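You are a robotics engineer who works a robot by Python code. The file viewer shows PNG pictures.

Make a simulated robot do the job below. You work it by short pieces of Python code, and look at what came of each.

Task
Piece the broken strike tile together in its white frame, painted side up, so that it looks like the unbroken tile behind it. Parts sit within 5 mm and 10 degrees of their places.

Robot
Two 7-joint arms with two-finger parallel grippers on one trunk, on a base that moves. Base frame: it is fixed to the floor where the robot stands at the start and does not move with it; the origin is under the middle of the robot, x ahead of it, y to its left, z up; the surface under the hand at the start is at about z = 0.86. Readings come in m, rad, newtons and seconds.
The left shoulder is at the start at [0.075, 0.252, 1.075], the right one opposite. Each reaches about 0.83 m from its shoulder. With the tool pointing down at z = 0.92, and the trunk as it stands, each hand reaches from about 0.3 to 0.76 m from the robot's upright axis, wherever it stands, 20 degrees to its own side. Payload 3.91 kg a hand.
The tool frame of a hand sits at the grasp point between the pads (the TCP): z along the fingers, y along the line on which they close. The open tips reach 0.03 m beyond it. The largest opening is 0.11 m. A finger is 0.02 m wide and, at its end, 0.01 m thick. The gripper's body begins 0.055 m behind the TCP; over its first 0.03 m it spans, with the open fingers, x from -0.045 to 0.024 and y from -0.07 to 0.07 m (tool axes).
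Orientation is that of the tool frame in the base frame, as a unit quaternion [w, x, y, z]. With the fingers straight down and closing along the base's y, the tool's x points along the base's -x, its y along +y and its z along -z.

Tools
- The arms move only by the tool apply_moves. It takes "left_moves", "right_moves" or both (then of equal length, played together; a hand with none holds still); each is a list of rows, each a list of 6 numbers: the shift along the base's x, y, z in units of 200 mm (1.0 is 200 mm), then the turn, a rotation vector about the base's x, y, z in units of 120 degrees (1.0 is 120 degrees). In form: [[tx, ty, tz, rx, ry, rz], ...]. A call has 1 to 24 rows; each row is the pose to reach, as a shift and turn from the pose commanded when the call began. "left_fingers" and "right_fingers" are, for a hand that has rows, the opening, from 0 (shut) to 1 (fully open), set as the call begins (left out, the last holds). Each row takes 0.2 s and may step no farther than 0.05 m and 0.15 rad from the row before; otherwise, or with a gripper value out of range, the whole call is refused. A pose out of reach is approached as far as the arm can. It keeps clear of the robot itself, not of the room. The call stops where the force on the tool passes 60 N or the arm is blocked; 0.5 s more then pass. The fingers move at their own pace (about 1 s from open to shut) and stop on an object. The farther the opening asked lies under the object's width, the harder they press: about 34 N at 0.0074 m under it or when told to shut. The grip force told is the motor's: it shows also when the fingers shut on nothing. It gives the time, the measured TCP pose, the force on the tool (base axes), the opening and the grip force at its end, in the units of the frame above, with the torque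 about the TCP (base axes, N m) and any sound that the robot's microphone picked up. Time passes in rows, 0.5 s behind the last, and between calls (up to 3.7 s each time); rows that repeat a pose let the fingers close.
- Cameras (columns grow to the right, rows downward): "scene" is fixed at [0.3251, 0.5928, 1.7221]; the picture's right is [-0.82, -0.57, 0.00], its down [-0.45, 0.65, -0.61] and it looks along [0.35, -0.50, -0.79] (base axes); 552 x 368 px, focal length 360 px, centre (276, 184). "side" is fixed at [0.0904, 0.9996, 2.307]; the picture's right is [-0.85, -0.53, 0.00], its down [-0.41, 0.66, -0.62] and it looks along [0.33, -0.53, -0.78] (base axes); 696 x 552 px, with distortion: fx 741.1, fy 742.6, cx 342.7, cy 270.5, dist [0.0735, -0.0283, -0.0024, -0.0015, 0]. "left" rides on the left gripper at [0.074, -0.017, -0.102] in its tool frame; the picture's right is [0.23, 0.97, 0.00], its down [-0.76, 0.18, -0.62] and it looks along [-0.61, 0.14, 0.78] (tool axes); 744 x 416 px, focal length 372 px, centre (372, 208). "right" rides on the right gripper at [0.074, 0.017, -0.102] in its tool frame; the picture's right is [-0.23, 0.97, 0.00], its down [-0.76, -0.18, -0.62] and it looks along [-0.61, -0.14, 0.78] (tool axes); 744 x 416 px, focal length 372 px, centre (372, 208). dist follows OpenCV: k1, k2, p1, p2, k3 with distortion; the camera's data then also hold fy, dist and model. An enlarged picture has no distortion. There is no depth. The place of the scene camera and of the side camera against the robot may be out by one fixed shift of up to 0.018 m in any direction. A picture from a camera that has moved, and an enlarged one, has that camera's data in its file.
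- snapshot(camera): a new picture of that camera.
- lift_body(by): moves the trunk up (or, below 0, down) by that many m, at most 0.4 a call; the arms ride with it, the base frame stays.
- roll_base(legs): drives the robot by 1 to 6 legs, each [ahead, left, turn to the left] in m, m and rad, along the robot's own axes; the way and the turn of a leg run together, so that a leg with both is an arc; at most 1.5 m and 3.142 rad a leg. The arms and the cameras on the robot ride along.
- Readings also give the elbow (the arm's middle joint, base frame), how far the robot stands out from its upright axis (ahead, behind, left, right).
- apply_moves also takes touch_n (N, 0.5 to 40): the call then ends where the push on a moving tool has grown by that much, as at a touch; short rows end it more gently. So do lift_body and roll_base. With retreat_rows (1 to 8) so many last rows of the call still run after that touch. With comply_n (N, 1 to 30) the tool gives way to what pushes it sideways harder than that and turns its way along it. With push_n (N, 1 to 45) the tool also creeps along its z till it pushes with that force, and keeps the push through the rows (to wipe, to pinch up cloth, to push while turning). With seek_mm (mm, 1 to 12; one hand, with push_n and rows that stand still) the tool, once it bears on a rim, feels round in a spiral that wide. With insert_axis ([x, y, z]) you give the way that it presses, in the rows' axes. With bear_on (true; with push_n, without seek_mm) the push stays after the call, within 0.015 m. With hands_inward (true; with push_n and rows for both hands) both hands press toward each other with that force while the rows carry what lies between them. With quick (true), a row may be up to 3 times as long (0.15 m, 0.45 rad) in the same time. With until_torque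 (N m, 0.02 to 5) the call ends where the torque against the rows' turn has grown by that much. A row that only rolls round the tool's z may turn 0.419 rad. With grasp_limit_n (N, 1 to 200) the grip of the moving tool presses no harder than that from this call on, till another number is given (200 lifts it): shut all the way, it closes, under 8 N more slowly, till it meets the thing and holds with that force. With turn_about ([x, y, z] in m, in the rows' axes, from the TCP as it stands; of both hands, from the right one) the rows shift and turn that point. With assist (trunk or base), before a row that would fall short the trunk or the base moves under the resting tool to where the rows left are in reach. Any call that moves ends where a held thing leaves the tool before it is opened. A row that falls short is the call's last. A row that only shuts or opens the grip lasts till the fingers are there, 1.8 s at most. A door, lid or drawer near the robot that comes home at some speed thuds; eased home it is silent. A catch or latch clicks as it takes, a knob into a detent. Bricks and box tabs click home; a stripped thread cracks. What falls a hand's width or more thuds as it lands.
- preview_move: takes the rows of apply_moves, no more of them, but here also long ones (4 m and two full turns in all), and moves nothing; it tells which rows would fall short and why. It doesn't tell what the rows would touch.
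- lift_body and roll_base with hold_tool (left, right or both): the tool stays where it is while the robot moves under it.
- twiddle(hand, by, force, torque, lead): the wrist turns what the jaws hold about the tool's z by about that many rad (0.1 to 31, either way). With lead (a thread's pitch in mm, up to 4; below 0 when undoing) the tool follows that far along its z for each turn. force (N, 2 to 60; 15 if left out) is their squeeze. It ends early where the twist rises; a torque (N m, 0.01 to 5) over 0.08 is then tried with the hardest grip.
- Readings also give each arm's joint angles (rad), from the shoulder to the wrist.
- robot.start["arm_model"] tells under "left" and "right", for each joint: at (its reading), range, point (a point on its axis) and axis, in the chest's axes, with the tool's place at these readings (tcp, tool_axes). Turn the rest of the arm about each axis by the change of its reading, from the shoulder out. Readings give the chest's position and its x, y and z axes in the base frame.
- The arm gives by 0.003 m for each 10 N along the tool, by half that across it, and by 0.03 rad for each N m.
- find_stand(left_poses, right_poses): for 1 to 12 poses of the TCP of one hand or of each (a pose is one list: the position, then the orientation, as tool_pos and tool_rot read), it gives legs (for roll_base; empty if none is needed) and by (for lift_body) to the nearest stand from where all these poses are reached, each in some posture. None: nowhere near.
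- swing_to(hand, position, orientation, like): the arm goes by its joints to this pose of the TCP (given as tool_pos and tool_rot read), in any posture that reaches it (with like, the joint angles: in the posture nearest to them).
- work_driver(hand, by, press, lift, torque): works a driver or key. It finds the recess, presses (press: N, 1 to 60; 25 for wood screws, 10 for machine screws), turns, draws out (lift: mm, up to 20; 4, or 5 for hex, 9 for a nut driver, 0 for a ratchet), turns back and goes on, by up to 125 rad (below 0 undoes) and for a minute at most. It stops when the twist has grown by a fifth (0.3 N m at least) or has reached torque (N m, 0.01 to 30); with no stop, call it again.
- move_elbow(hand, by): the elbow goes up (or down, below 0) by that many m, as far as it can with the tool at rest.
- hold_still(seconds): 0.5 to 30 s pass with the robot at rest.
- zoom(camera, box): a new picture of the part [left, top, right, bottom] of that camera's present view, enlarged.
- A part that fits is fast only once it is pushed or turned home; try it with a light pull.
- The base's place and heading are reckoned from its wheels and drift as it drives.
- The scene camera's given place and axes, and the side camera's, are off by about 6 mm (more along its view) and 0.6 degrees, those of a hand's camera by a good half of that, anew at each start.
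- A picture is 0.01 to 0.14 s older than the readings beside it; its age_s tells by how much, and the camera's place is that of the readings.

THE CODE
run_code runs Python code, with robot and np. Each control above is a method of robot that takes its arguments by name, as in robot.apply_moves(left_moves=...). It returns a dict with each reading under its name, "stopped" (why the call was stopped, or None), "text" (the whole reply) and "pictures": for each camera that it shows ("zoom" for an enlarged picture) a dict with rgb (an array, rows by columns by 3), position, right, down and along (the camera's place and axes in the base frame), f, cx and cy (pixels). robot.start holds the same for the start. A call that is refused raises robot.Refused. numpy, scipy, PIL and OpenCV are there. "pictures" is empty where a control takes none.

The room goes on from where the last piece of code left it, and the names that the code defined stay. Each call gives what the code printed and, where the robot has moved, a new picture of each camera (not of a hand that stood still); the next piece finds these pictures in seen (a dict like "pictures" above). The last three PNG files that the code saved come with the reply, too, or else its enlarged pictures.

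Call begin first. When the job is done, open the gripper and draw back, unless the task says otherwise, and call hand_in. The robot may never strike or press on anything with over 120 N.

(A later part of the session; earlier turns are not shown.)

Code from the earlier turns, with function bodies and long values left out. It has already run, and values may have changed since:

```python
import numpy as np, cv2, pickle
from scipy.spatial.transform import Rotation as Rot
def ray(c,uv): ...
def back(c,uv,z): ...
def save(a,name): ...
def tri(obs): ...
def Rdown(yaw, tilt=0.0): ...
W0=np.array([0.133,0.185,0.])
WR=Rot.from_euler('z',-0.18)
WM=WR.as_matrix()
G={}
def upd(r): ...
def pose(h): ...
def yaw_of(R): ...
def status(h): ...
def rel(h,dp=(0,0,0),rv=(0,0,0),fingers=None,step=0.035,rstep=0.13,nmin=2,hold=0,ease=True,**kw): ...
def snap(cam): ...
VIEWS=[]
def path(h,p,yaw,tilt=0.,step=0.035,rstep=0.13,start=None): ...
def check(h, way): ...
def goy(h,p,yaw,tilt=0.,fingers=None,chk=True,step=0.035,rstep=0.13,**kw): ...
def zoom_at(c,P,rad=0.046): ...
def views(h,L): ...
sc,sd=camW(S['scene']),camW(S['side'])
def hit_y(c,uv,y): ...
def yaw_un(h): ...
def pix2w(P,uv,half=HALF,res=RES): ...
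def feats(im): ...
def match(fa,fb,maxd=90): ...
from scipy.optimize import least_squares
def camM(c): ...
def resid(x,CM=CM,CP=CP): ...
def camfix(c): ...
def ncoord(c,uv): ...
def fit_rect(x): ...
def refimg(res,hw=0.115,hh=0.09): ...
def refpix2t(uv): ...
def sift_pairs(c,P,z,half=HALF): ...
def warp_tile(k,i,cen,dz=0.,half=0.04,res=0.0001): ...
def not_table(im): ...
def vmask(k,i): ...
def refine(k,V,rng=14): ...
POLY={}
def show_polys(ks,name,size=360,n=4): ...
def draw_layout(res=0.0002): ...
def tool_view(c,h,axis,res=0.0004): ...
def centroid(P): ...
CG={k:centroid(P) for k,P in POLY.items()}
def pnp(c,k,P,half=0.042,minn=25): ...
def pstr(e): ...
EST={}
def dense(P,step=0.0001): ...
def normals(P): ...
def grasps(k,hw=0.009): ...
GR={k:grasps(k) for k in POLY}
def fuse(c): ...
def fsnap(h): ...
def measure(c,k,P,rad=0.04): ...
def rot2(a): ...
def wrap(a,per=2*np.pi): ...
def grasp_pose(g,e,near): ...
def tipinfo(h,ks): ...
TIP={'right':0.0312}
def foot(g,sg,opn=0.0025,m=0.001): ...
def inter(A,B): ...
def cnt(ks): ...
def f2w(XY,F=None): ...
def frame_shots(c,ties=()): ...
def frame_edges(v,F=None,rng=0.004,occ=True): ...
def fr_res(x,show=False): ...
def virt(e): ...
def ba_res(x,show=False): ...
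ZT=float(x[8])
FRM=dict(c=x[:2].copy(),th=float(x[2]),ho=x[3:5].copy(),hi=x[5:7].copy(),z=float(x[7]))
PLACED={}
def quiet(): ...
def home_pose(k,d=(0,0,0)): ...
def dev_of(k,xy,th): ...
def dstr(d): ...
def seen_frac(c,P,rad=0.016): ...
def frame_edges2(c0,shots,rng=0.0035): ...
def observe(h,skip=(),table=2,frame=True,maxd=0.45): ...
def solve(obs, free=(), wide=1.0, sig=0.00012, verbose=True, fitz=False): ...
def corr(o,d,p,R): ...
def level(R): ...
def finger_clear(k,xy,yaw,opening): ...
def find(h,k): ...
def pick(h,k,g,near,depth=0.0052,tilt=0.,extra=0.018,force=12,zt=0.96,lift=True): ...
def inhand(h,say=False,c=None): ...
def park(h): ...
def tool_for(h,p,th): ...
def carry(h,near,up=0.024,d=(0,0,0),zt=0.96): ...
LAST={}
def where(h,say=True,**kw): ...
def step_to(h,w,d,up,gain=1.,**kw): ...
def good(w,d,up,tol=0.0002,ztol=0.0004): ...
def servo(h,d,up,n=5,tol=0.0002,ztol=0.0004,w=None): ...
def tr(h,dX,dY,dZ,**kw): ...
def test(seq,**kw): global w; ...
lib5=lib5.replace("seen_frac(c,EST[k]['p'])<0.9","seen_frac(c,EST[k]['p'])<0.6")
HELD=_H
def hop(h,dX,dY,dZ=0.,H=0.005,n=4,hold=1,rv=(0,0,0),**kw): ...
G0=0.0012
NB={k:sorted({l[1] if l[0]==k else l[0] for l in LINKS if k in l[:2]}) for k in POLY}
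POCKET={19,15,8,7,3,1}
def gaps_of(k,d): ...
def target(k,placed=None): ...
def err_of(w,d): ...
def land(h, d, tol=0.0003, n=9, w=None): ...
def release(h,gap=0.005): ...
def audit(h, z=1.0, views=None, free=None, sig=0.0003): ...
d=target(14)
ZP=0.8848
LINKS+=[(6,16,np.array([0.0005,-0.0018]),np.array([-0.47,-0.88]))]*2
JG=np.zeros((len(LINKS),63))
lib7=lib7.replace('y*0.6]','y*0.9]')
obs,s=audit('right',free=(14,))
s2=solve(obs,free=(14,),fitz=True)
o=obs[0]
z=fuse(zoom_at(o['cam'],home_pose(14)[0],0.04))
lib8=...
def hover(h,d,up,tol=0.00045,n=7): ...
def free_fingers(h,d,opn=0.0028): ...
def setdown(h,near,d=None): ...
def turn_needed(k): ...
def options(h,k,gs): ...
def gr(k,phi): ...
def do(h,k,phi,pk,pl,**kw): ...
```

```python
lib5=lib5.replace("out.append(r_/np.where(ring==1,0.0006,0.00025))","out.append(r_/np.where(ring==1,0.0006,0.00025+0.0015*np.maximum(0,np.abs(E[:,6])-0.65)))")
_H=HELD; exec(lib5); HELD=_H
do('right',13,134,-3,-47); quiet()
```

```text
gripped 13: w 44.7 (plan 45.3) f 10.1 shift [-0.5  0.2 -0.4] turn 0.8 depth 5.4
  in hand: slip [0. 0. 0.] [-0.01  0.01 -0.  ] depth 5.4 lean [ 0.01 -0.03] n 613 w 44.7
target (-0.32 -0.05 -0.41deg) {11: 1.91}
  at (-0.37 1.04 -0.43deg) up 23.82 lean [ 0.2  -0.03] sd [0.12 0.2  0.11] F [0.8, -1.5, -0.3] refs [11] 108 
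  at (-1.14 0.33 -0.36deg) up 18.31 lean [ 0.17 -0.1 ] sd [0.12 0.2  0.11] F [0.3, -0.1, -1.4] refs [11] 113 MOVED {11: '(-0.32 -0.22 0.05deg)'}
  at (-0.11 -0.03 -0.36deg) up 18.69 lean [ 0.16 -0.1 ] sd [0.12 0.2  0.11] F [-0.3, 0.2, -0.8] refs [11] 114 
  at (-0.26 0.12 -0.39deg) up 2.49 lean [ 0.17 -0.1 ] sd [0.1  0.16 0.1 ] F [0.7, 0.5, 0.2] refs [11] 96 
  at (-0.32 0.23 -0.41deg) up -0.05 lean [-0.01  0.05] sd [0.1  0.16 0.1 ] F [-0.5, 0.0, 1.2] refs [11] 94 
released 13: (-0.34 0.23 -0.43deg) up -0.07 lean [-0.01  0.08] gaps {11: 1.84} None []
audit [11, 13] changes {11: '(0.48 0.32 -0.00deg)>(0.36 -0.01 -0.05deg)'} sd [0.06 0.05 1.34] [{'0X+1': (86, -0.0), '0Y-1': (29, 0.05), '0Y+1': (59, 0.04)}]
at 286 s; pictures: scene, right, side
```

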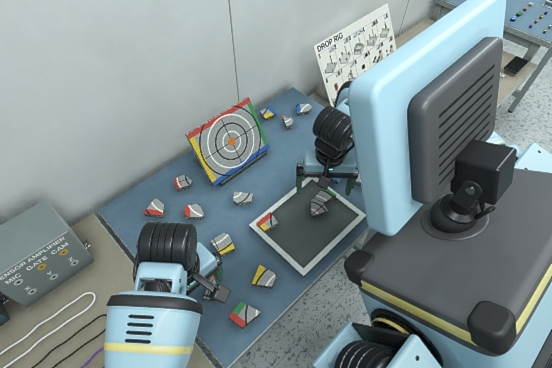

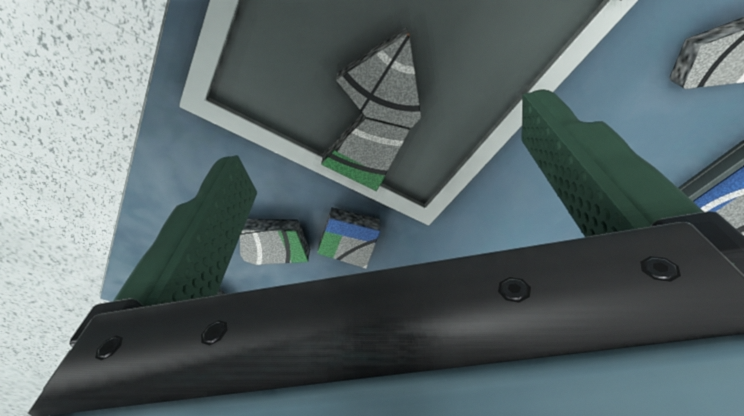

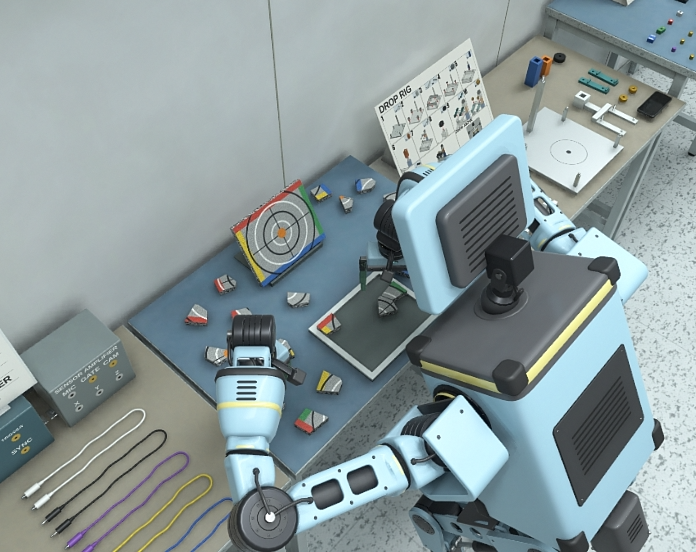

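```python
park('right')
do('left',6,56,-48,-125)
obs=[]
for p,yaw,tl in [([0.44,0.02,1.03],-3.14,0.1),([0.41,0.03,1.04],-1.57,0.1),([0.39,0.01,1.04],0,0.15),([0.42,-0.01,1.04],1.2,0.1)]:
    goy('left',p,yaw,tl,fingers=1); obs.append(observe('left',table=0))
s=solve(obs,free=tuple(PLACED),fitz=True); print('dz',s['dz'],s['sdz'],{k:dstr(v) for k,v in s['dev'].items()},s['edges'])
for o in obs:
    s1=solve([o],free=tuple(PLACED)); print({k:dstr(v) for k,v in s1['dev'].items()})
quiet()
```

```text
gripped 6: w 55.1 (plan 56.3) f 10.1 shift [ 1.3 -0.2  0.2] turn 0.1 depth 5.0
  in hand: slip [0.   0.01 0.01] [-0.01 -0.02 -0.  ] depth 5.0 lean [-0.04  0.07] n 891 w 55.1
target (-0.05 0.24 -0.44deg) {13: 1.03}
  at (0.59 1.89 -0.56deg) up 26.13 lean [-0.22  0.41] sd [0.09 0.12 0.1 ] F [-0.3, 1.2, -1.0] refs [11, 13] 101 
  at (0.38 0.06 -0.06deg) up 18.27 lean [0.22 0.03] sd [0.09 0.11 0.09] F [0.9, -0.3, -0.6] refs [11, 13] 88 
  at (0.42 0.32 -0.56deg) up 18.47 lean [0.25 0.04] sd [0.09 0.11 0.09] F [0.3, -0.5, -1.6] refs [11, 13] 88 
  at (-0.18 -0.38 -0.57deg) up 18.67 lean [0.21 0.04] sd [0.09 0.11 0.09] F [0.1, -0.3, -0.8] refs [11, 13] 88 
  at (-0.35 0.59 -0.56deg) up 18.68 lean [0.21 0.03] sd [0.09 0.11 0.09] F [-0.4, 0.6, -0.4] refs [11, 13] 88 
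  at (-0.31 -0.90 -0.60deg) up 18.12 lean [0.22 0.01] sd [0.09 0.11 0.09] F [0.5, 0.4, -0.5] refs [11, 13] 88 
  at (-0.43 0.78 -0.56deg) up 18.34 lean [0.24 0.02] sd [0.09 0.11 0.09] F [0.8, -0.7, -1.2] refs [11, 13] 88 
  at (0.33 0.21 -0.56deg) up 19.24 lean [0.21 0.03] sd [0.09 0.11 0.09] F [0.4, -0.5, -0.9] refs [11, 13] 89 
  at (0.51 0.78 -0.56deg) up 2.21 lean [0.23 0.04] sd [0.07 0.11 0.09] F [0.0, -0.1, -1.8] refs [11, 13] 78 
  at (-0.21 0.08 -0.57deg) up -0.24 lean [0.13 0.07] sd [0.07 0.11 0.09] F [0.3, 0.3, 0.7] refs [11, 13] 78 
released 6: (-0.31 0.07 -0.58deg) up -0.28 lean [-0.09  0.14] gaps {13: 1.04} None []
audit [6, 11, 13] changes {6: '(-0.31 0.07 -0.58deg)>(-0.52 0.19 -0.58deg)', 11: '(0.36 -0.01 -0.05deg)>(0.33 0.14 -0.07deg)'} sd [0.06 0.08 1.24] [{'0X+1': (80, 0.02), '0Y-1': (51, 0.02), '0Y+1': (36, 0.02)}]
dz -0.00032362969127825087 5.3729877229780034e-05 {6: '(-0.44 0.22 -0.58deg)', 11: '(0.50 0.16 -0.02deg)', 13: '(-0.24 0.32 -0.51deg)', 14: '(-0.59 0.17 -0.09deg)'} [{'0X-1': (16, -0.13), '0X+1': (30, -0.06), '0Y-1': (125, 0.03), '0Y+1': (19, 0.12)}, {'0X+1': (79, 0.06), '0Y-1': (40, 0.02), '0Y+1': (72, -0.01)}, {'0X-1': (53, -0.02), '0X+1': (27, -0.08), '0Y+1': (127, 0.0)}, {'0X-1': (81, -0.01), '0Y-1': (43, 0.01), '0Y+1': (66, -0.0)}]
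{6: '(-0.48 0.29 -0.61deg)', 11: '(0.40 0.20 -0.09deg)', 13: '(-0.31 0.40 -0.54deg)', 14: '(-0.57 0.23 -0.13deg)'}
{6: '(-0.64 0.18 -0.58deg)', 11: '(0.20 0.12 -0.05deg)', 13: '(-0.47 0.29 -0.51deg)', 14: '(-0.69 0.08 -0.06deg)'}
{6: '(-0.42 0.02 -0.57deg)', 11: '(0.50 -0.01 0.04deg)', 13: '(-0.22 0.13 -0.50deg)', 14: '(-0.51 -0.06 -0.09deg)'}
{6: '(-0.37 0.22 -0.58deg)', 13: '(-0.21 0.33 -0.50deg)', 14: '(-0.36 0.12 -0.09deg)'}
at 338 s; pictures: scene, right, left, side
```

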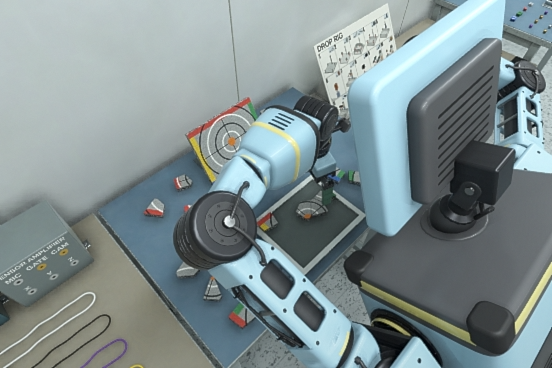

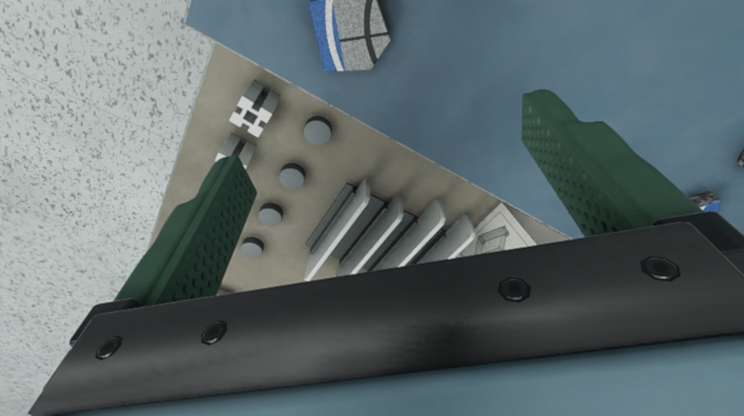

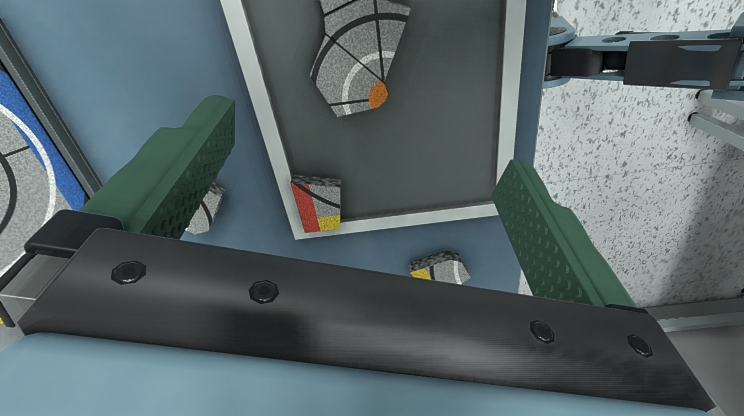

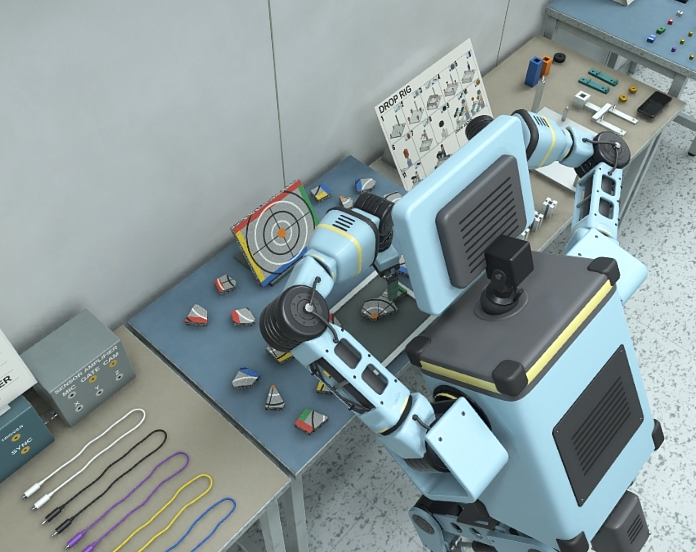

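```python
ZP+=s['dz']; PLACED.update(s['dev'])
lib8=lib8.replace("hop(h,e[0]*0.6,e[1]*0.6,","hop(h,e[0]*max(0.25,0.55-0.1*i),e[1]*max(0.25,0.55-0.1*i),"); exec(lib8)
lib7=lib7.replace("g=0.55;","g=max(0.3,0.55-0.08*i);"); exec(lib7)
do('left',2,180,-65,-1); quiet()
```

```text
gripped 2: w 48.2 (plan 48.9) f 9.6 shift [ 0.1 -0.  -0. ] turn -0.0 depth 5.0
  in hand: slip [ 0.  0. -0.] [ 0.01 -0.01  0.  ] depth 5.0 lean [-0.11 -0.12] n 1043 w 48.2
target (-0.58 -0.41 -0.11deg) {14: 1.76, 0: 0.57}
  at (-1.69 -0.72 -0.11deg) up 26.30 lean [-0.1  -0.25] sd [0.09 0.06 0.09] F [0.3, -0.7, -0.7] refs [4, 6, 13, 14] 86 
  at (-0.48 -0.40 -0.11deg) up 16.97 lean [-0.13 -0.26] sd [0.09 0.05 0.08] F [0.1, 0.2, -0.9] refs [4, 6, 13, 14] 110 
  at (-0.29 -0.39 -0.11deg) up 18.74 lean [-0.1  -0.24] sd [0.09 0.05 0.08] F [0.0, -0.4, -0.9] refs [4, 6, 13, 14] 112 
  at (-0.27 -0.44 -0.13deg) up 2.20 lean [-0.12 -0.26] sd [0.1  0.05 0.09] F [-0.9, 0.5, -1.5] refs [4, 6, 14] 93 
  at (-0.25 -0.35 -0.14deg) up 0.22 lean [ 0.04 -0.17] sd [0.1  0.05 0.09] F [-0.1, -0.1, 1.0] refs [4, 6, 14] 91 
  at (-0.54 -0.46 -0.15deg) up 0.27 lean [ 0.1  -0.25] sd [0.1  0.05 0.09] F [-0.2, 1.0, 1.0] refs [4, 6, 14] 89 
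released 2: (-0.50 -0.45 0.05deg) up 0.13 lean [ 0.09 -0.06] gaps {14: 1.75, 0: 0.68} None []
audit [2, 6, 14] changes {} sd [0.06 0.06 1.13] [{'0X-1': (31, -0.01), '0X+1': (5, -0.05), '0Y+1': (126, 0.01)}]
at 371 s; pictures: scene, left, side
```

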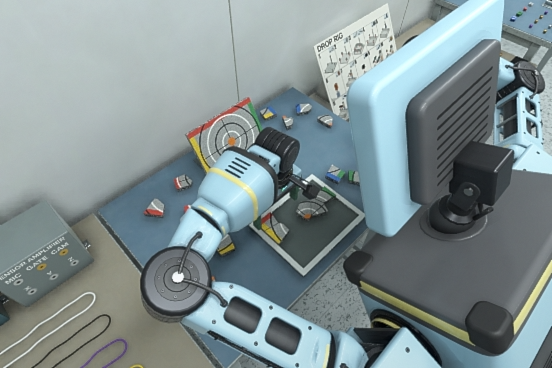

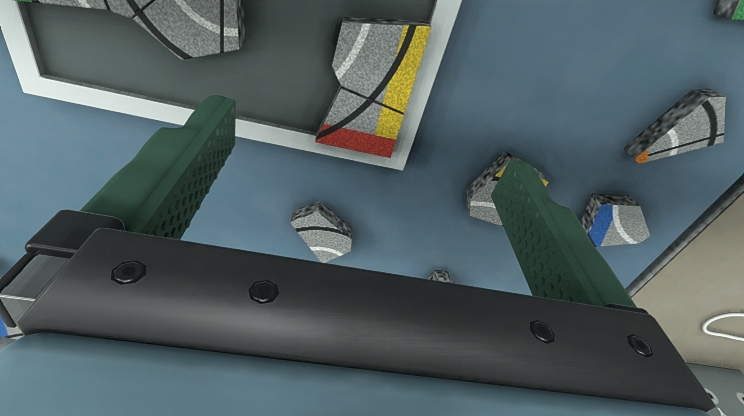

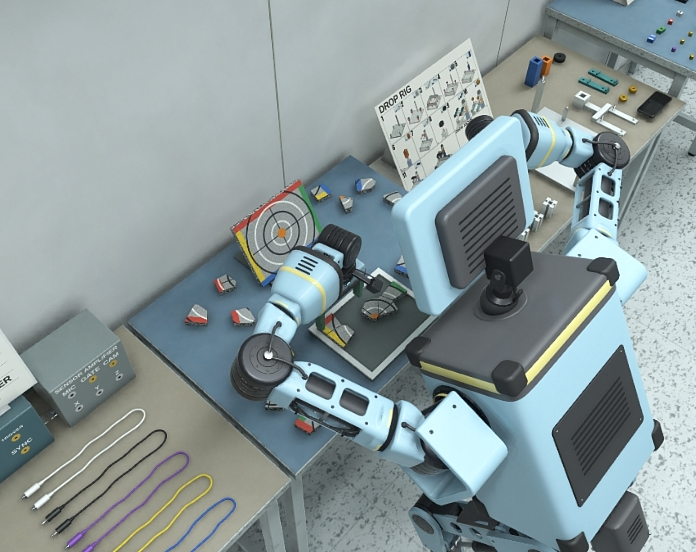

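```python
goy('left',[0.40,0.30,1.03],0,0)
b=back(sd,np.array([529,131.]),0.87); print('post foot',b, 'top',hit_y(sd,(542,80),b[1]))
obs=[]
for p,yaw,tl in [([0.52,-0.27,1.03],-0.9,0.0),([0.60,-0.30,1.05],-0.35,-0.3)]:
    goy('right',p,yaw,tl); obs.append(fsnap('right'))
BO=obs
save(np.concatenate([o['rgb'] for o in obs],0),'a.png')
```

```text
post foot [ 0.52522487 -0.80336295  0.87      ] top [ 0.52597503 -0.80336295  1.04670236]
at 376 s; pictures: scene, right, left, side, a.png
```

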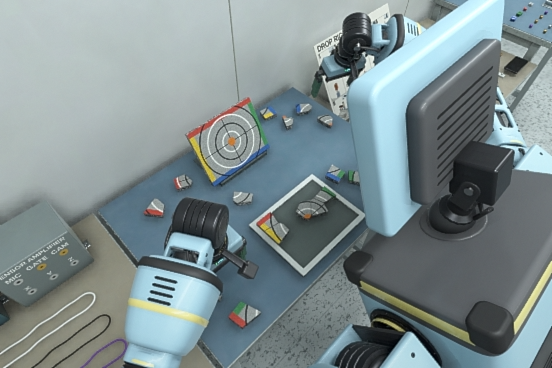

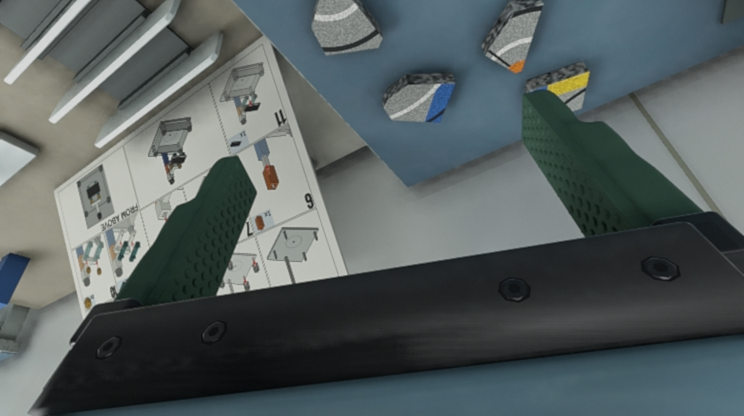

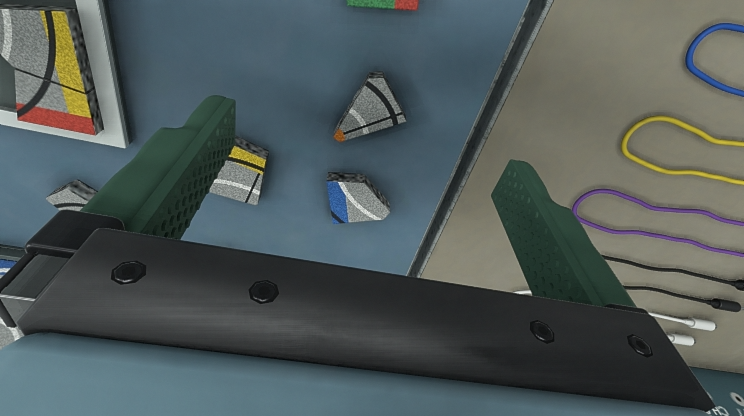

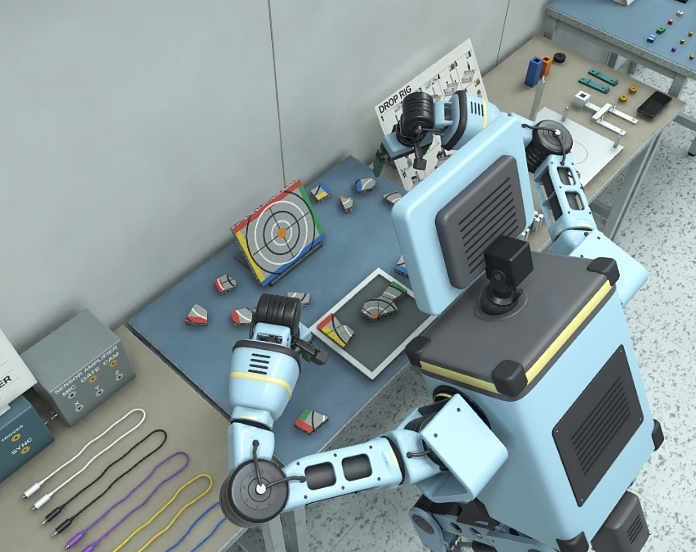

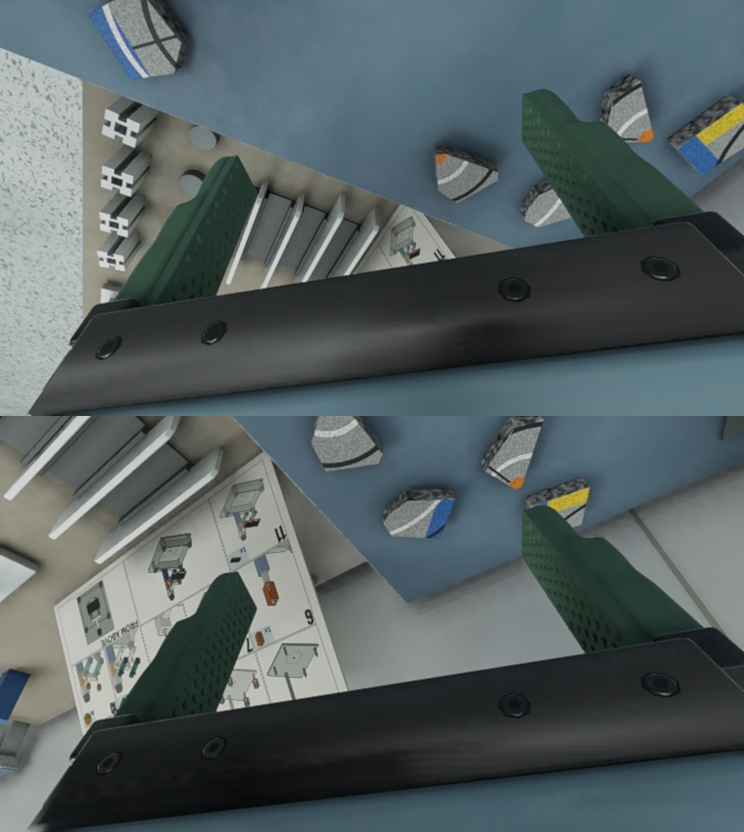

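```python
def line3(a,b,zs):
    pl=[]
    for c,u,v in(a,b):
        n=np.cross(ray(c,np.array(u,float)),ray(c,np.array(v,float))); pl.append((n,n@c['position']))
    return np.array([np.linalg.solve([pl[0][0],pl[1][0],[0,0,1]],[pl[0][1],pl[1][1],z]) for z in zs]).round(3)
v21=fuse(VIEWS[21]['cam'])
print('board edge',line3((BO[1],(268,38),(347,275)),(sd,(374,106),(405,190)),[0.87,0.92,0.97,1.02,1.07]))
print('label',tri([(v21,(190,132)),(BO[1],(281,116)),(BO[0],(440,258))]))
print('wall seam',line3((BO[1],(632,93),(720,215)),(sd,(267,0),(283,185)),[0.87,1.0,1.2]))
print('table corner',back(BO[1],np.array([409,187.]),0.8596))
print('rack',tri([(BO[0],(342,194)),(BO[1],(178,0))]),tri([(BO[0],(375,208)),(BO[1],(220,33))]))
```

```text
board edge [[ 0.735 -0.446  0.87 ]
 [ 0.76  -0.445  0.92 ]
 [ 0.785 -0.443  0.97 ]
 [ 0.811 -0.442  1.02 ]
 [ 0.836 -0.44   1.07 ]]
label (array([ 0.67329198, -0.43347265,  0.85617131]), [array([ 2.3, -0.7]), array([-1.8,  1.3]), array([0.3, 0. ])])
wall seam [[ 0.87  -0.144  0.87 ]
 [ 0.87  -0.144  1.   ]
 [ 0.87  -0.145  1.2  ]]
table corner [ 0.83655612 -0.38521154  0.8596    ]
rack (array([ 0.58735931, -0.52027624,  0.68481351]), [array([ 1.3, -0.1]), array([-1.9, -0.8])]) (array([ 0.61524513, -0.46647006,  0.76471328]), [array([1.3, 0. ]), array([-1.8, -0.9])])
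at 376 s; pictures: none, as the robot has not moved
```

```python
goy('right',[0.40,-0.30,1.03],-0.3,0)
print(options('left',10,[gr(10,-92)]))
do('left',10,-92,36,-93); quiet()
```

```text
['phi -92 pick 37 place -93']
gripped 10: w 36.3 (plan 36.8) f 9.4 shift [0.3 0.3 1.9] turn 1.2 depth 5.1
  in hand: slip [-0.01  0.    0.  ] [-0.01 -0.01 -0.01] depth 5.1 lean [-0.01  0.08] n 855 w 36.3
target (-0.32 -0.19 -0.14deg) {2: 1.31, 6: 0.93}
  at (-0.38 0.39 0.01deg) up 24.33 lean [0.11 0.04] sd [0.08 0.09 0.06] F [-0.2, 0.7, -0.8] refs [6, 13, 14] 82 
  at (-0.62 0.64 0.01deg) up 18.07 lean [0.14 0.11] sd [0.07 0.07 0.06] F [0.4, -0.6, -0.4] refs [2, 6, 13, 14] 80 
  at (-0.67 -0.10 0.03deg) up 18.54 lean [0.12 0.09] sd [0.07 0.08 0.06] F [0.2, -0.2, 0.0] refs [6, 13, 14] 79 
  at (-0.50 0.40 0.02deg) up 1.85 lean [0.14 0.12] sd [0.06 0.07 0.06] F [1.1, 0.0, -1.0] refs [2, 6, 13, 14] 73 
  at (-0.28 -0.21 0.03deg) up 0.08 lean [0.12 0.08] sd [0.06 0.07 0.06] F [0.4, 0.5, 0.3] refs [2, 6, 14] 75 
released 10: (-0.24 -0.23 0.04deg) up 0.05 lean [-0.01  0.04] gaps {2: 1.43, 6: 0.8} None []
audit [6, 10, 11, 13] changes {} sd [0.06 0.1  1.26] [{'0X+1': (54, 0.0), '0Y-1': (32, 0.0), '0Y+1': (70, 0.0)}]
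at 411 s; pictures: scene, right, left, side
```

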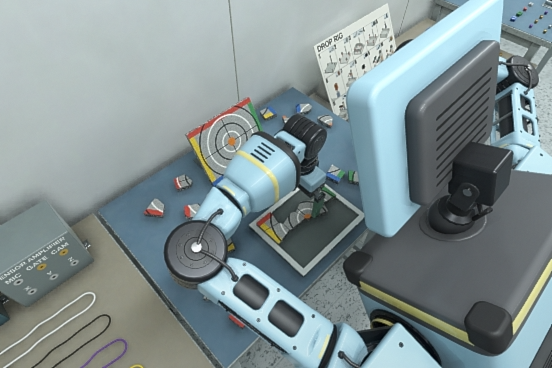

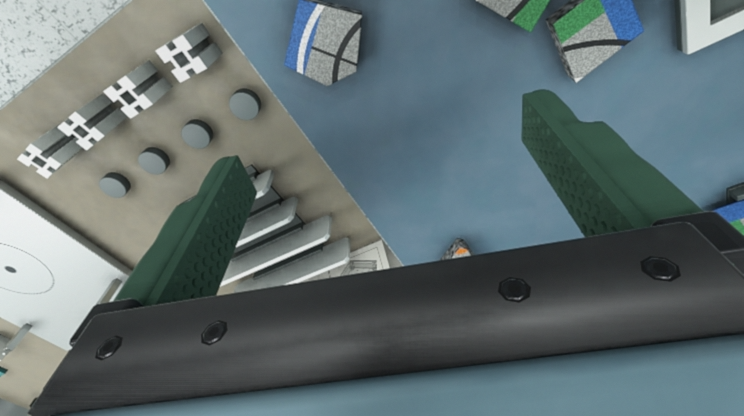

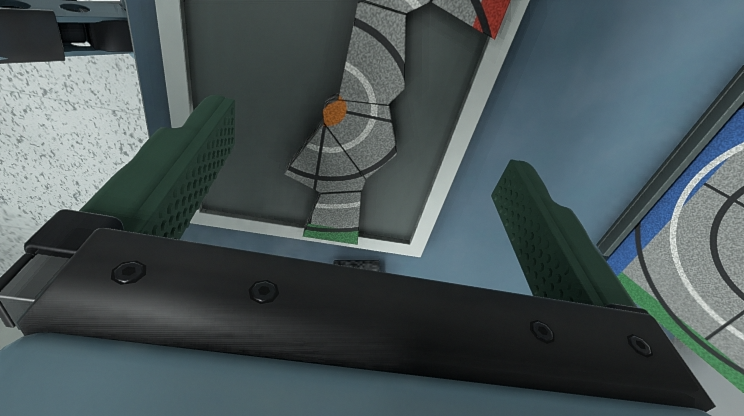

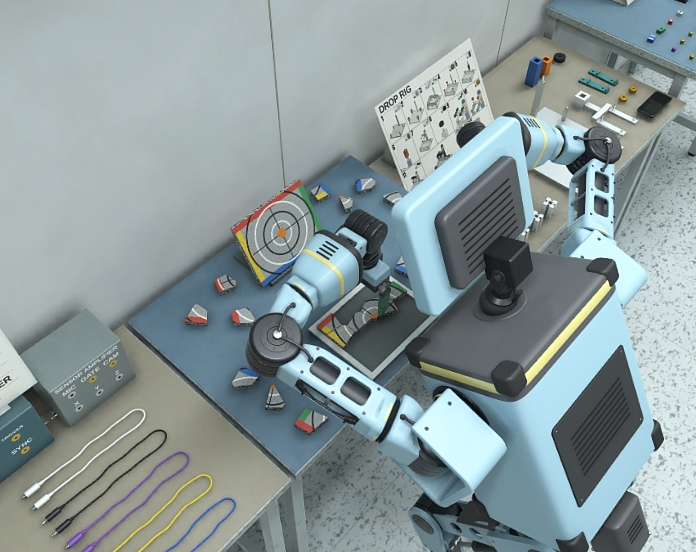

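```python
def reanchor(h):
    global W0,WR,WM
    o=observe(h,frame=False,table=0); A=np.array([e['p'][:2] for e in o['es'].values()]); B=np.array([home_pose(k,PLACED[k])[0][:2] for k in o['es']])
    dth=np.mean([wrap(e['th']-home_pose(k,PLACED[k])[1]) for k,e in o['es'].items()])
    t=A.mean(0)-rot2(dth)@B.mean(0)   # reading = rot(dth) map + t
    W0=W0+WM@np.r_[t,0]; WR=WR*Rot.from_euler('z',dth); WM=WR.as_matrix()
    print('reanchor',list(o['es']),np.round((A-B).mean(0)*1000,1),'mm',round(np.degrees(dth),2),'deg; dz',np.round(np.mean([e['p'][2]-ZP for e in o['es'].values()])*1000,1))
goy('left',[0.40,0.08,1.02],0,0)
r=upd(robot.roll_base(legs=[[0.09,0,0]],touch_n=10)); print(r['stopped'],G['robot x, y, heading'],G['stands out'])
goy('left',[0.42,0.06,1.02],0,0.15); reanchor('left'); print(status('left')); print(status('right')); quiet()
```

```text
None [0.2157, 0.1644, -0.177] [0.454, 0.308, 0.451, 0.61]
reanchor [14, 11, 13, 6, 2, 10] [0.6 0.2] mm 0.11 deg; dz -0.5
left p=[0.4188 0.0603 1.0198] yaw=-0.3 z=[-0.15   0.001] F=[0.3, -0.5, -0.5] w=0.1099 gf=0.0 q=[ 2.6   0.46 -1.62  2.13  2.17 -1.48  1.63] elb=[0.44 0.37 1.22] stop=None
right p=[ 0.4903 -0.3009  1.0309] yaw=-17.3 z=[-0.002  0.   ] F=[-0.9, -0.3, 0.3] w=0.1099 gf=0.1 q=[ 2.36  1.13 -1.38  2.14 -1.25  1.85 -1.77] elb=[ 0.32 -0.54  1.13] stop=None
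at 418 s; pictures: scene, right, left, side
```

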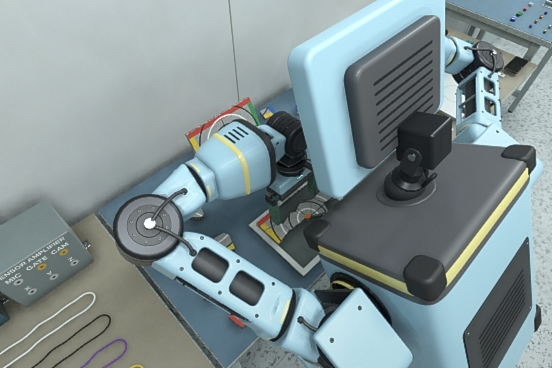

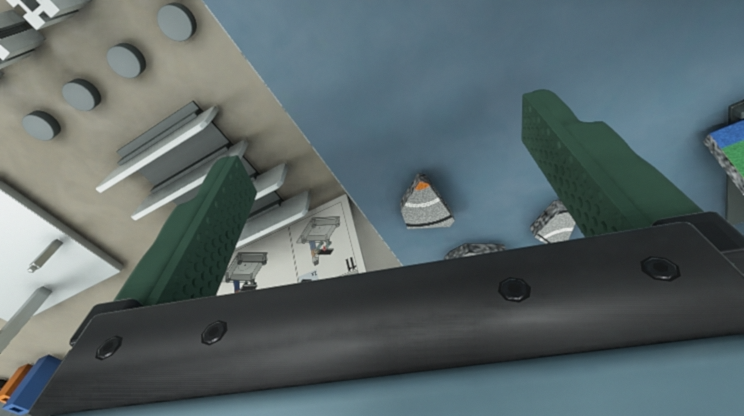

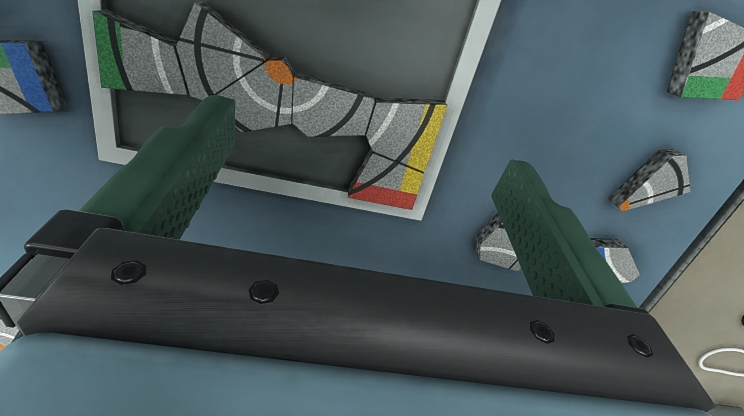

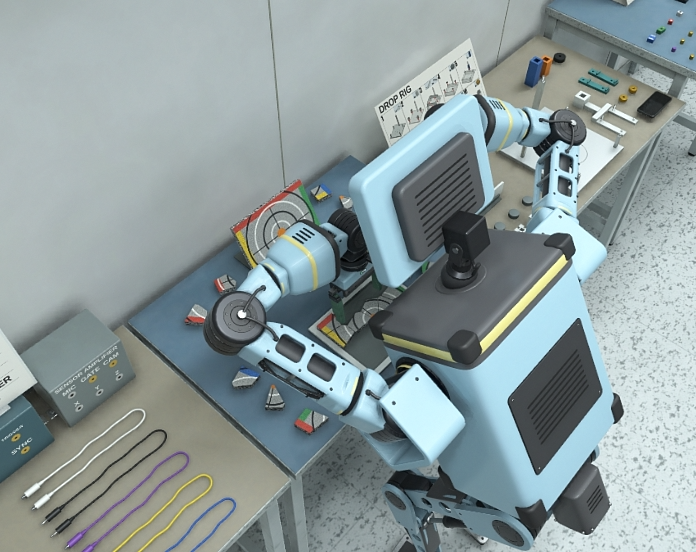

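```python
lib9=r'''
def stage(h,spot,dyaw=0.,tilt=0.,zt=0.96,via=()):
    H=HELD[h]; k=H['k']; yaw=yaw_un(h)+dyaw; R=Rdown(yaw,tilt); p=np.r_[spot,ZT]-R.apply(H['tp'])
    for v in via: goy(h,np.r_[v,zt],yaw_un(h),tilt,step=0.03)
    goy(h,np.r_[p[:2],zt],yaw,tilt,step=0.03,rstep=0.12); goy(h,p+[0,0,0.008],yaw,tilt,step=0.012)
    e=inhand(h); dz=e['p'][2]-ZT
    r=rel(h,(0,0,-dz-0.002),nmin=10,ease=False,hold=1,touch_n=2.5); e=inhand(h); print('  set down: over table %.1f mm'%((e['p'][2]-ZT)*1000),np.round(level(e['R']),1),G[h+'_ft_force'])
    if e['p'][2]-ZT>0.002: raise RuntimeError('not down')
    rel(h,(0,0,0),fingers=(G[h+'_gripper_width']+0.012)/0.11,nmin=4); HELD.pop(h)
    rel(h,(0,0,0.025),step=0.008); EST[k]=dict(p=np.r_[e['p'][:2],ZT],th=e['th']); c,e=find(h,k); EST[k]=dict(p=np.r_[e['p'][:2],ZT],th=e['th'])
    print('staged',pstr(e),'turn needed %.0f'%np.degrees(turn_needed(k))); rel(h,(0,0,zt-pose(h)[0][2]))
'''
open('lib9.py','w').write(lib9); exec(lib9)
goy('left',[0.58,0.25,0.98],0,0)
pick('left',8,gr(8,-124),0.,depth=0.008); print(status('left'))
stage('left',(0.62,0.315),-0.6); quiet()
```

```text
gripped 8: w 53.3 (plan 53.6) f 10.2 shift [ 0.1 -0.1  0. ] turn 0.1 depth 8.3
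  in hand: slip [-0.    0.01 -0.02] [-0.01  0.02 -0.01] depth 8.3 lean [0.17 0.36] n 1022 w 53.3
left p=[0.7365 0.2774 0.9598] yaw=3.8 z=[0.002 0.   ] F=[0.0, 0.6, -1.2] w=0.0533 gf=10.2 q=[ 2.34  0.57 -1.76  1.1   1.76 -1.59  0.59] elb=[0.46 0.4  1.13] stop=None
STOPPED stopped in row 10 (left hand): the force on the tool changed by as much as was asked; the commanded pose now lies on the row's line, as far along as the tool got
  set down: over table 0.4 mm [ 0.5 -0.1] [0.9, 0.5, 0.5]
staged 8 p=[620.19 315.19 876.29] th=2.81 tilt=[-0.2   0.41] n=1039 rms=0.029 turn needed -94
at 444 s; pictures: scene, left, side
```

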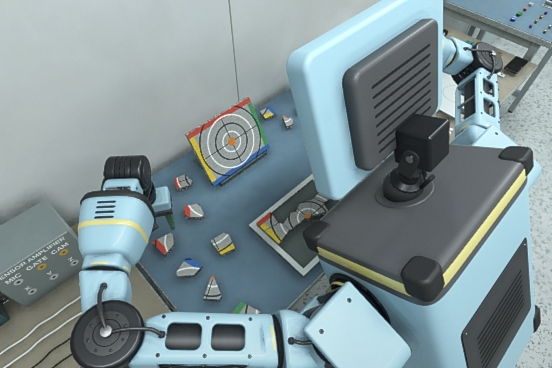

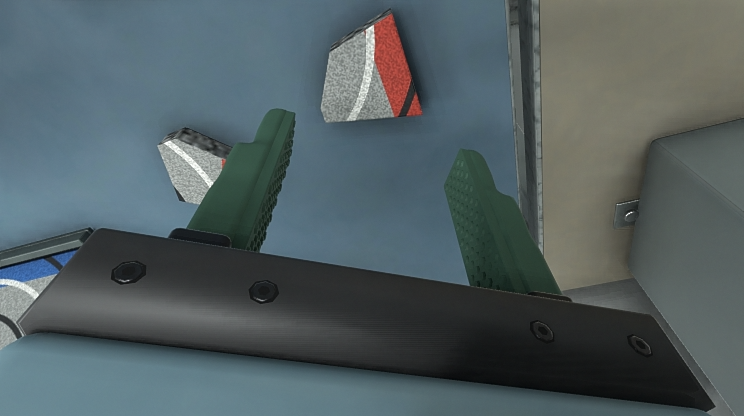

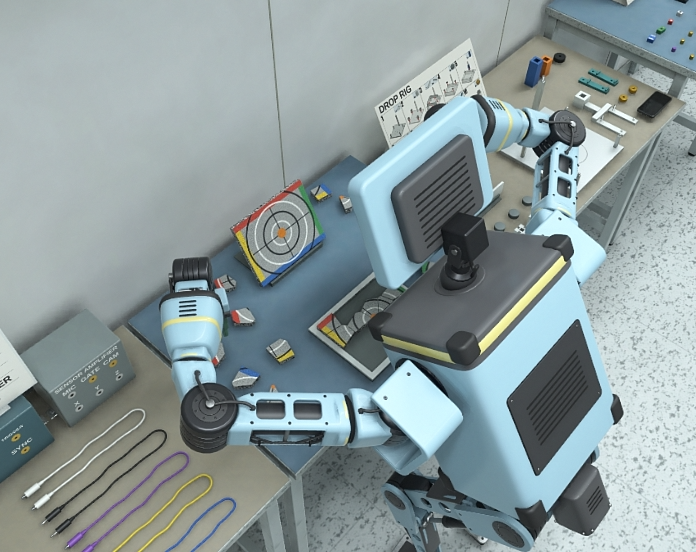

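```python
goy('left',[0.69,0.26,0.98],np.radians(-102),-0.35)
goy('left',[0.75,0.21,0.96],np.radians(-102),-0.35); print(status('left'))
c,e=find('left',9); print(pstr(e)); EST[9]=dict(p=np.r_[e['p'][:2],ZT],th=e['th']); quiet()
```

```text
left p=[0.7495 0.2109 0.9603] yaw=-102.3 z=[-0.07  -0.333] F=[0.1, 0.3, -0.4] w=0.0652 gf=0.1 q=[ 2.25  0.48 -1.57  0.91  1.96 -1.6  -1.32] elb=[0.47 0.37 1.1 ] stop=None
9 p=[751.99 166.58 876.26] th=-21.31 tilt=[-0.03 -0.13] n=709 rms=0.032
at 448 s; pictures: scene, left, side
```

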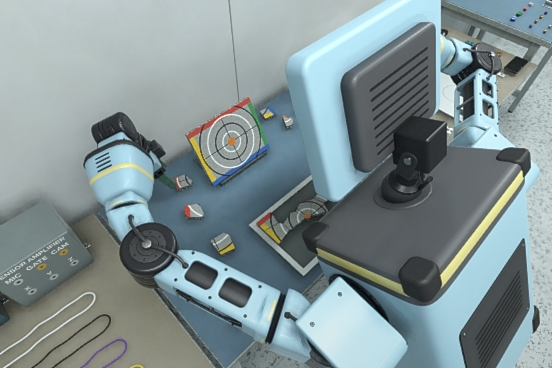

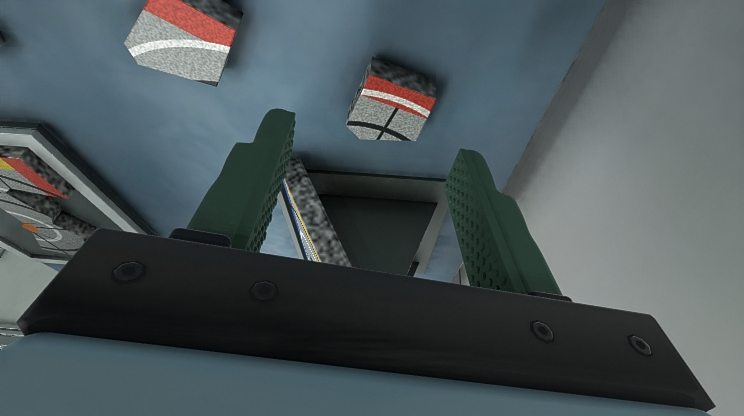

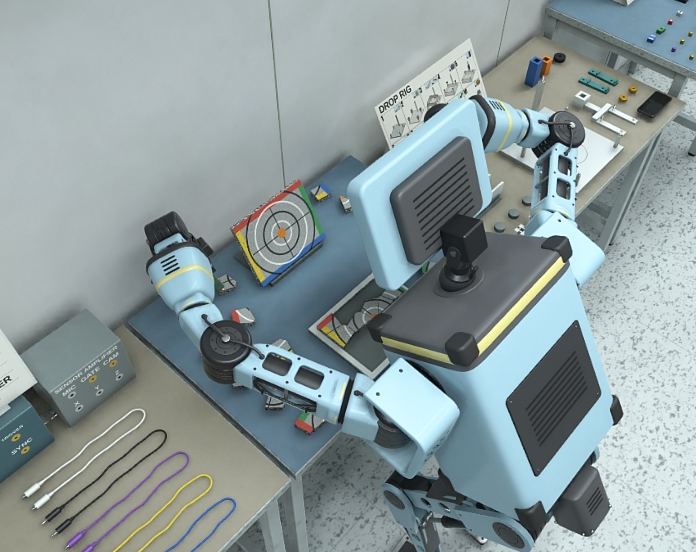

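```python
pick('left',9,gr(9,9),np.radians(-102),depth=0.008,tilt=-0.35,zt=0.95); print(status('left'))
stage('left',(0.58,0.085),0.0,tilt=-0.35,zt=0.95,via=[(0.72,0.21),(0.62,0.19)]); quiet()
```

```text
gripped 9: w 41.9 (plan 42.4) f 10.0 shift [ 0.2 -1.2 -0.8] turn 0.4 depth 8.0
  in hand: slip [-0.01  0.    0.02] [ 0.    0.   -0.01] depth 7.9 lean [-0.02 -0.06] n 750 w 41.9
left p=[0.7516 0.1766 0.9489] yaw=-102.7 z=[-0.076 -0.334] F=[-0.4, 0.0, -0.3] w=0.0419 gf=10.2 q=[ 2.22  0.42 -1.57  0.89  1.95 -1.56 -1.3 ] elb=[0.48 0.36 1.1 ] stop=None
STOPPED stopped in row 11 (left hand): the force on the tool changed by as much as was asked; the commanded pose now lies on the row's line, as far along as the tool got
  set down: over table 0.3 mm [-0.  -0.1] [0.1, 0.5, -0.1]
staged 9 p=[580.75  85.23 876.2 ] th=-21.71 tilt=[ 0.1  -0.01] n=707 rms=0.034 turn needed -69
at 473 s; pictures: scene, left, side
```

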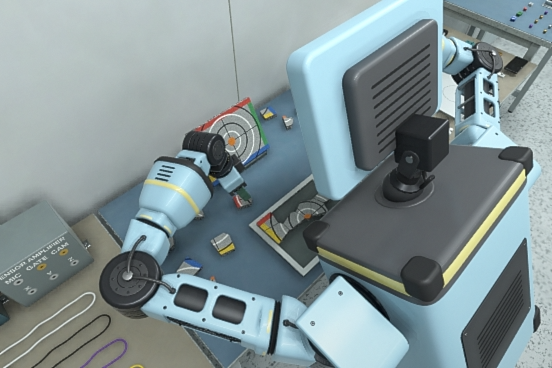

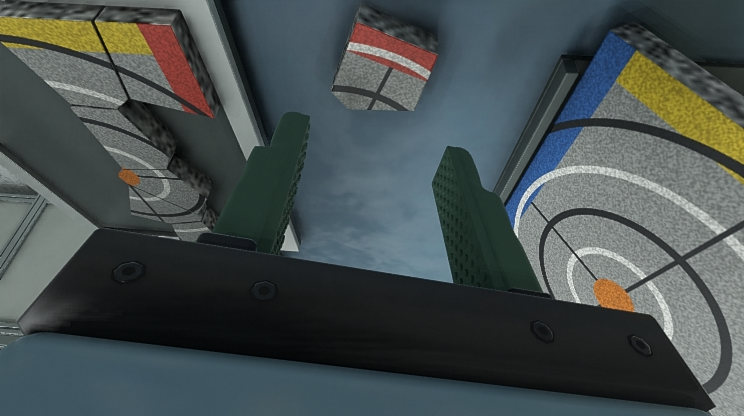

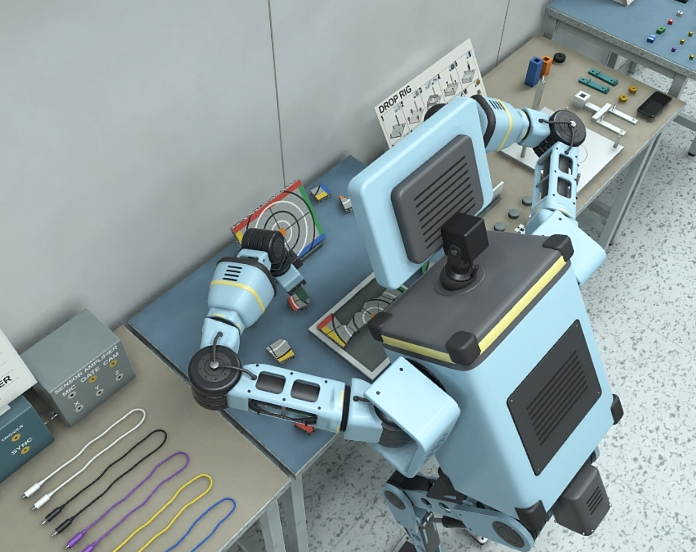

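```python
rel('left',(0,0,0.03)); goy('left',[0.49,0.33,1.03],-0.8,0,fingers=1)
pick('right',16,gr(16,128),np.radians(-30),depth=0.008); print(status('right'))
stage('right',(0.58,-0.075),0.0,via=[(0.62,-0.2)])
goy('right',[0.64,-0.26,0.97],np.radians(-20),0)
pick('right',17,gr(17,127),np.radians(-5),depth=0.008); print(status('right'))
stage('right',(0.50,-0.30),-0.0); quiet()
```

```text
gripped 16: w 32.0 (plan 32.5) f 10.1 shift [ 0.4 -0.3 -0.1] turn 0.8 depth 7.9
  in hand: slip [-0.04 -0.02  0.06] [ 0.06 -0.08  0.02] depth 7.8 lean [-0.01  0.22] n 584 w 32.0
right p=[ 0.7187 -0.2399  0.9599] yaw=-30.5 z=[ 0.003 -0.007] F=[0.3, -0.3, 0.4] w=0.0320 gf=9.7 q=[ 2.22  0.55 -1.51  1.22 -1.53  1.71 -1.94] elb=[ 0.46 -0.4   1.11] stop=None
STOPPED stopped in row 10 (right hand): the force on the tool changed by as much as was asked; the commanded pose now lies on the row's line, as far along as the tool got
  set down: over table -1.4 mm [0.2 0.1] [0.5, -1.3, 0.6]
staged 16 p=[579.43 -74.54 875.71] th=-68.66 tilt=[-0.33  0.08] n=512 rms=0.034 turn needed -22
gripped 17: w 60.8 (plan 61.6) f 10.4 shift [-0.1 -0.1  0.1] turn -0.1 depth 7.7
  in hand: slip [ 0.01  0.01 -0.02] [-0.    0.01 -0.  ] depth 7.7 lean [ 0.12 -0.5 ] n 1043 w 60.8
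right p=[ 0.7147 -0.3121  0.9594] yaw=-4.3 z=[0.006 0.002] F=[0.4, 0.5, -0.3] w=0.0608 gf=10.5 q=[ 2.15  0.68 -1.44  1.22 -1.59  1.72 -2.53] elb=[ 0.44 -0.44  1.1 ] stop=None
STOPPED stopped in row 11 (right hand): the force on the tool changed by as much as was asked; the commanded pose now lies on the row's line, as far along as the tool got
  set down: over table 0.0 mm [ 0.2 -0.3] [-0.3, 0.2, -0.1]
staged 17 p=[ 500.74 -299.76  876.34] th=138.38 tilt=[0.52 0.06] n=1026 rms=0.037 turn needed 131
at 526 s; pictures: scene, right, left, side
```

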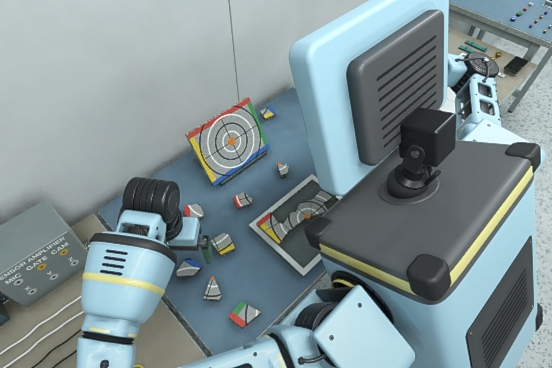

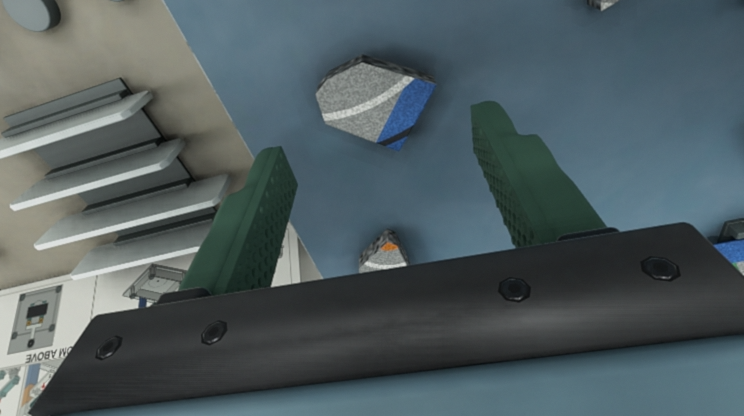

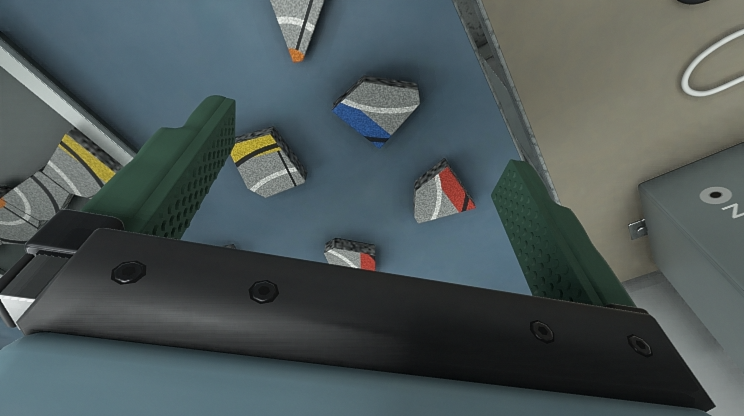

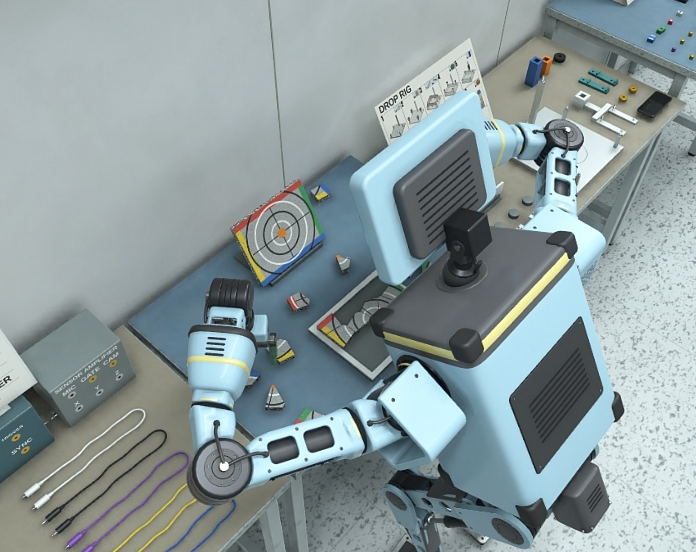

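```python
goy('right',[0.68,-0.24,0.96],np.radians(-11),-0.3)
pick('right',18,gr(18,-90),np.radians(-11),depth=0.008,tilt=-0.3,zt=0.95); print(status('right'))
stage('right',(0.60,-0.20),0.0,tilt=-0.3,zt=0.95,via=[(0.68,-0.22)])
rel('right',(0,0,0.03)); goy('right',[0.50,-0.30,1.03],-0.3,0,fingers=1); quiet()
```

```text
gripped 18: w 45.6 (plan 46.2) f 10.2 shift [ 1.1 -0.3  1.3] turn -0.3 depth 6.7
  in hand: slip [0.01 0.   0.01] [-0.01  0.   -0.  ] depth 6.7 lean [-0.12 -0.14] n 860 w 45.6
right p=[ 0.78   -0.2127  0.9484] yaw=-11.6 z=[ 0.284 -0.063] F=[-0.7, 0.7, -1.0] w=0.0456 gf=9.6 q=[ 2.13  0.45 -1.45  1.16 -1.84  1.51 -2.25] elb=[ 0.47 -0.37  1.09] stop=None
STOPPED stopped in row 11 (right hand): the force on the tool changed by as much as was asked; the commanded pose now lies on the row's line, as far along as the tool got
  set down: over table -0.4 mm [-0.2 -0. ] [-0.5, -0.1, 0.7]
staged 18 p=[ 600.   -200.36  876.37] th=-11.44 tilt=[ 0.12 -0.26] n=875 rms=0.037 turn needed -79
at 554 s; pictures: scene, right, side
```

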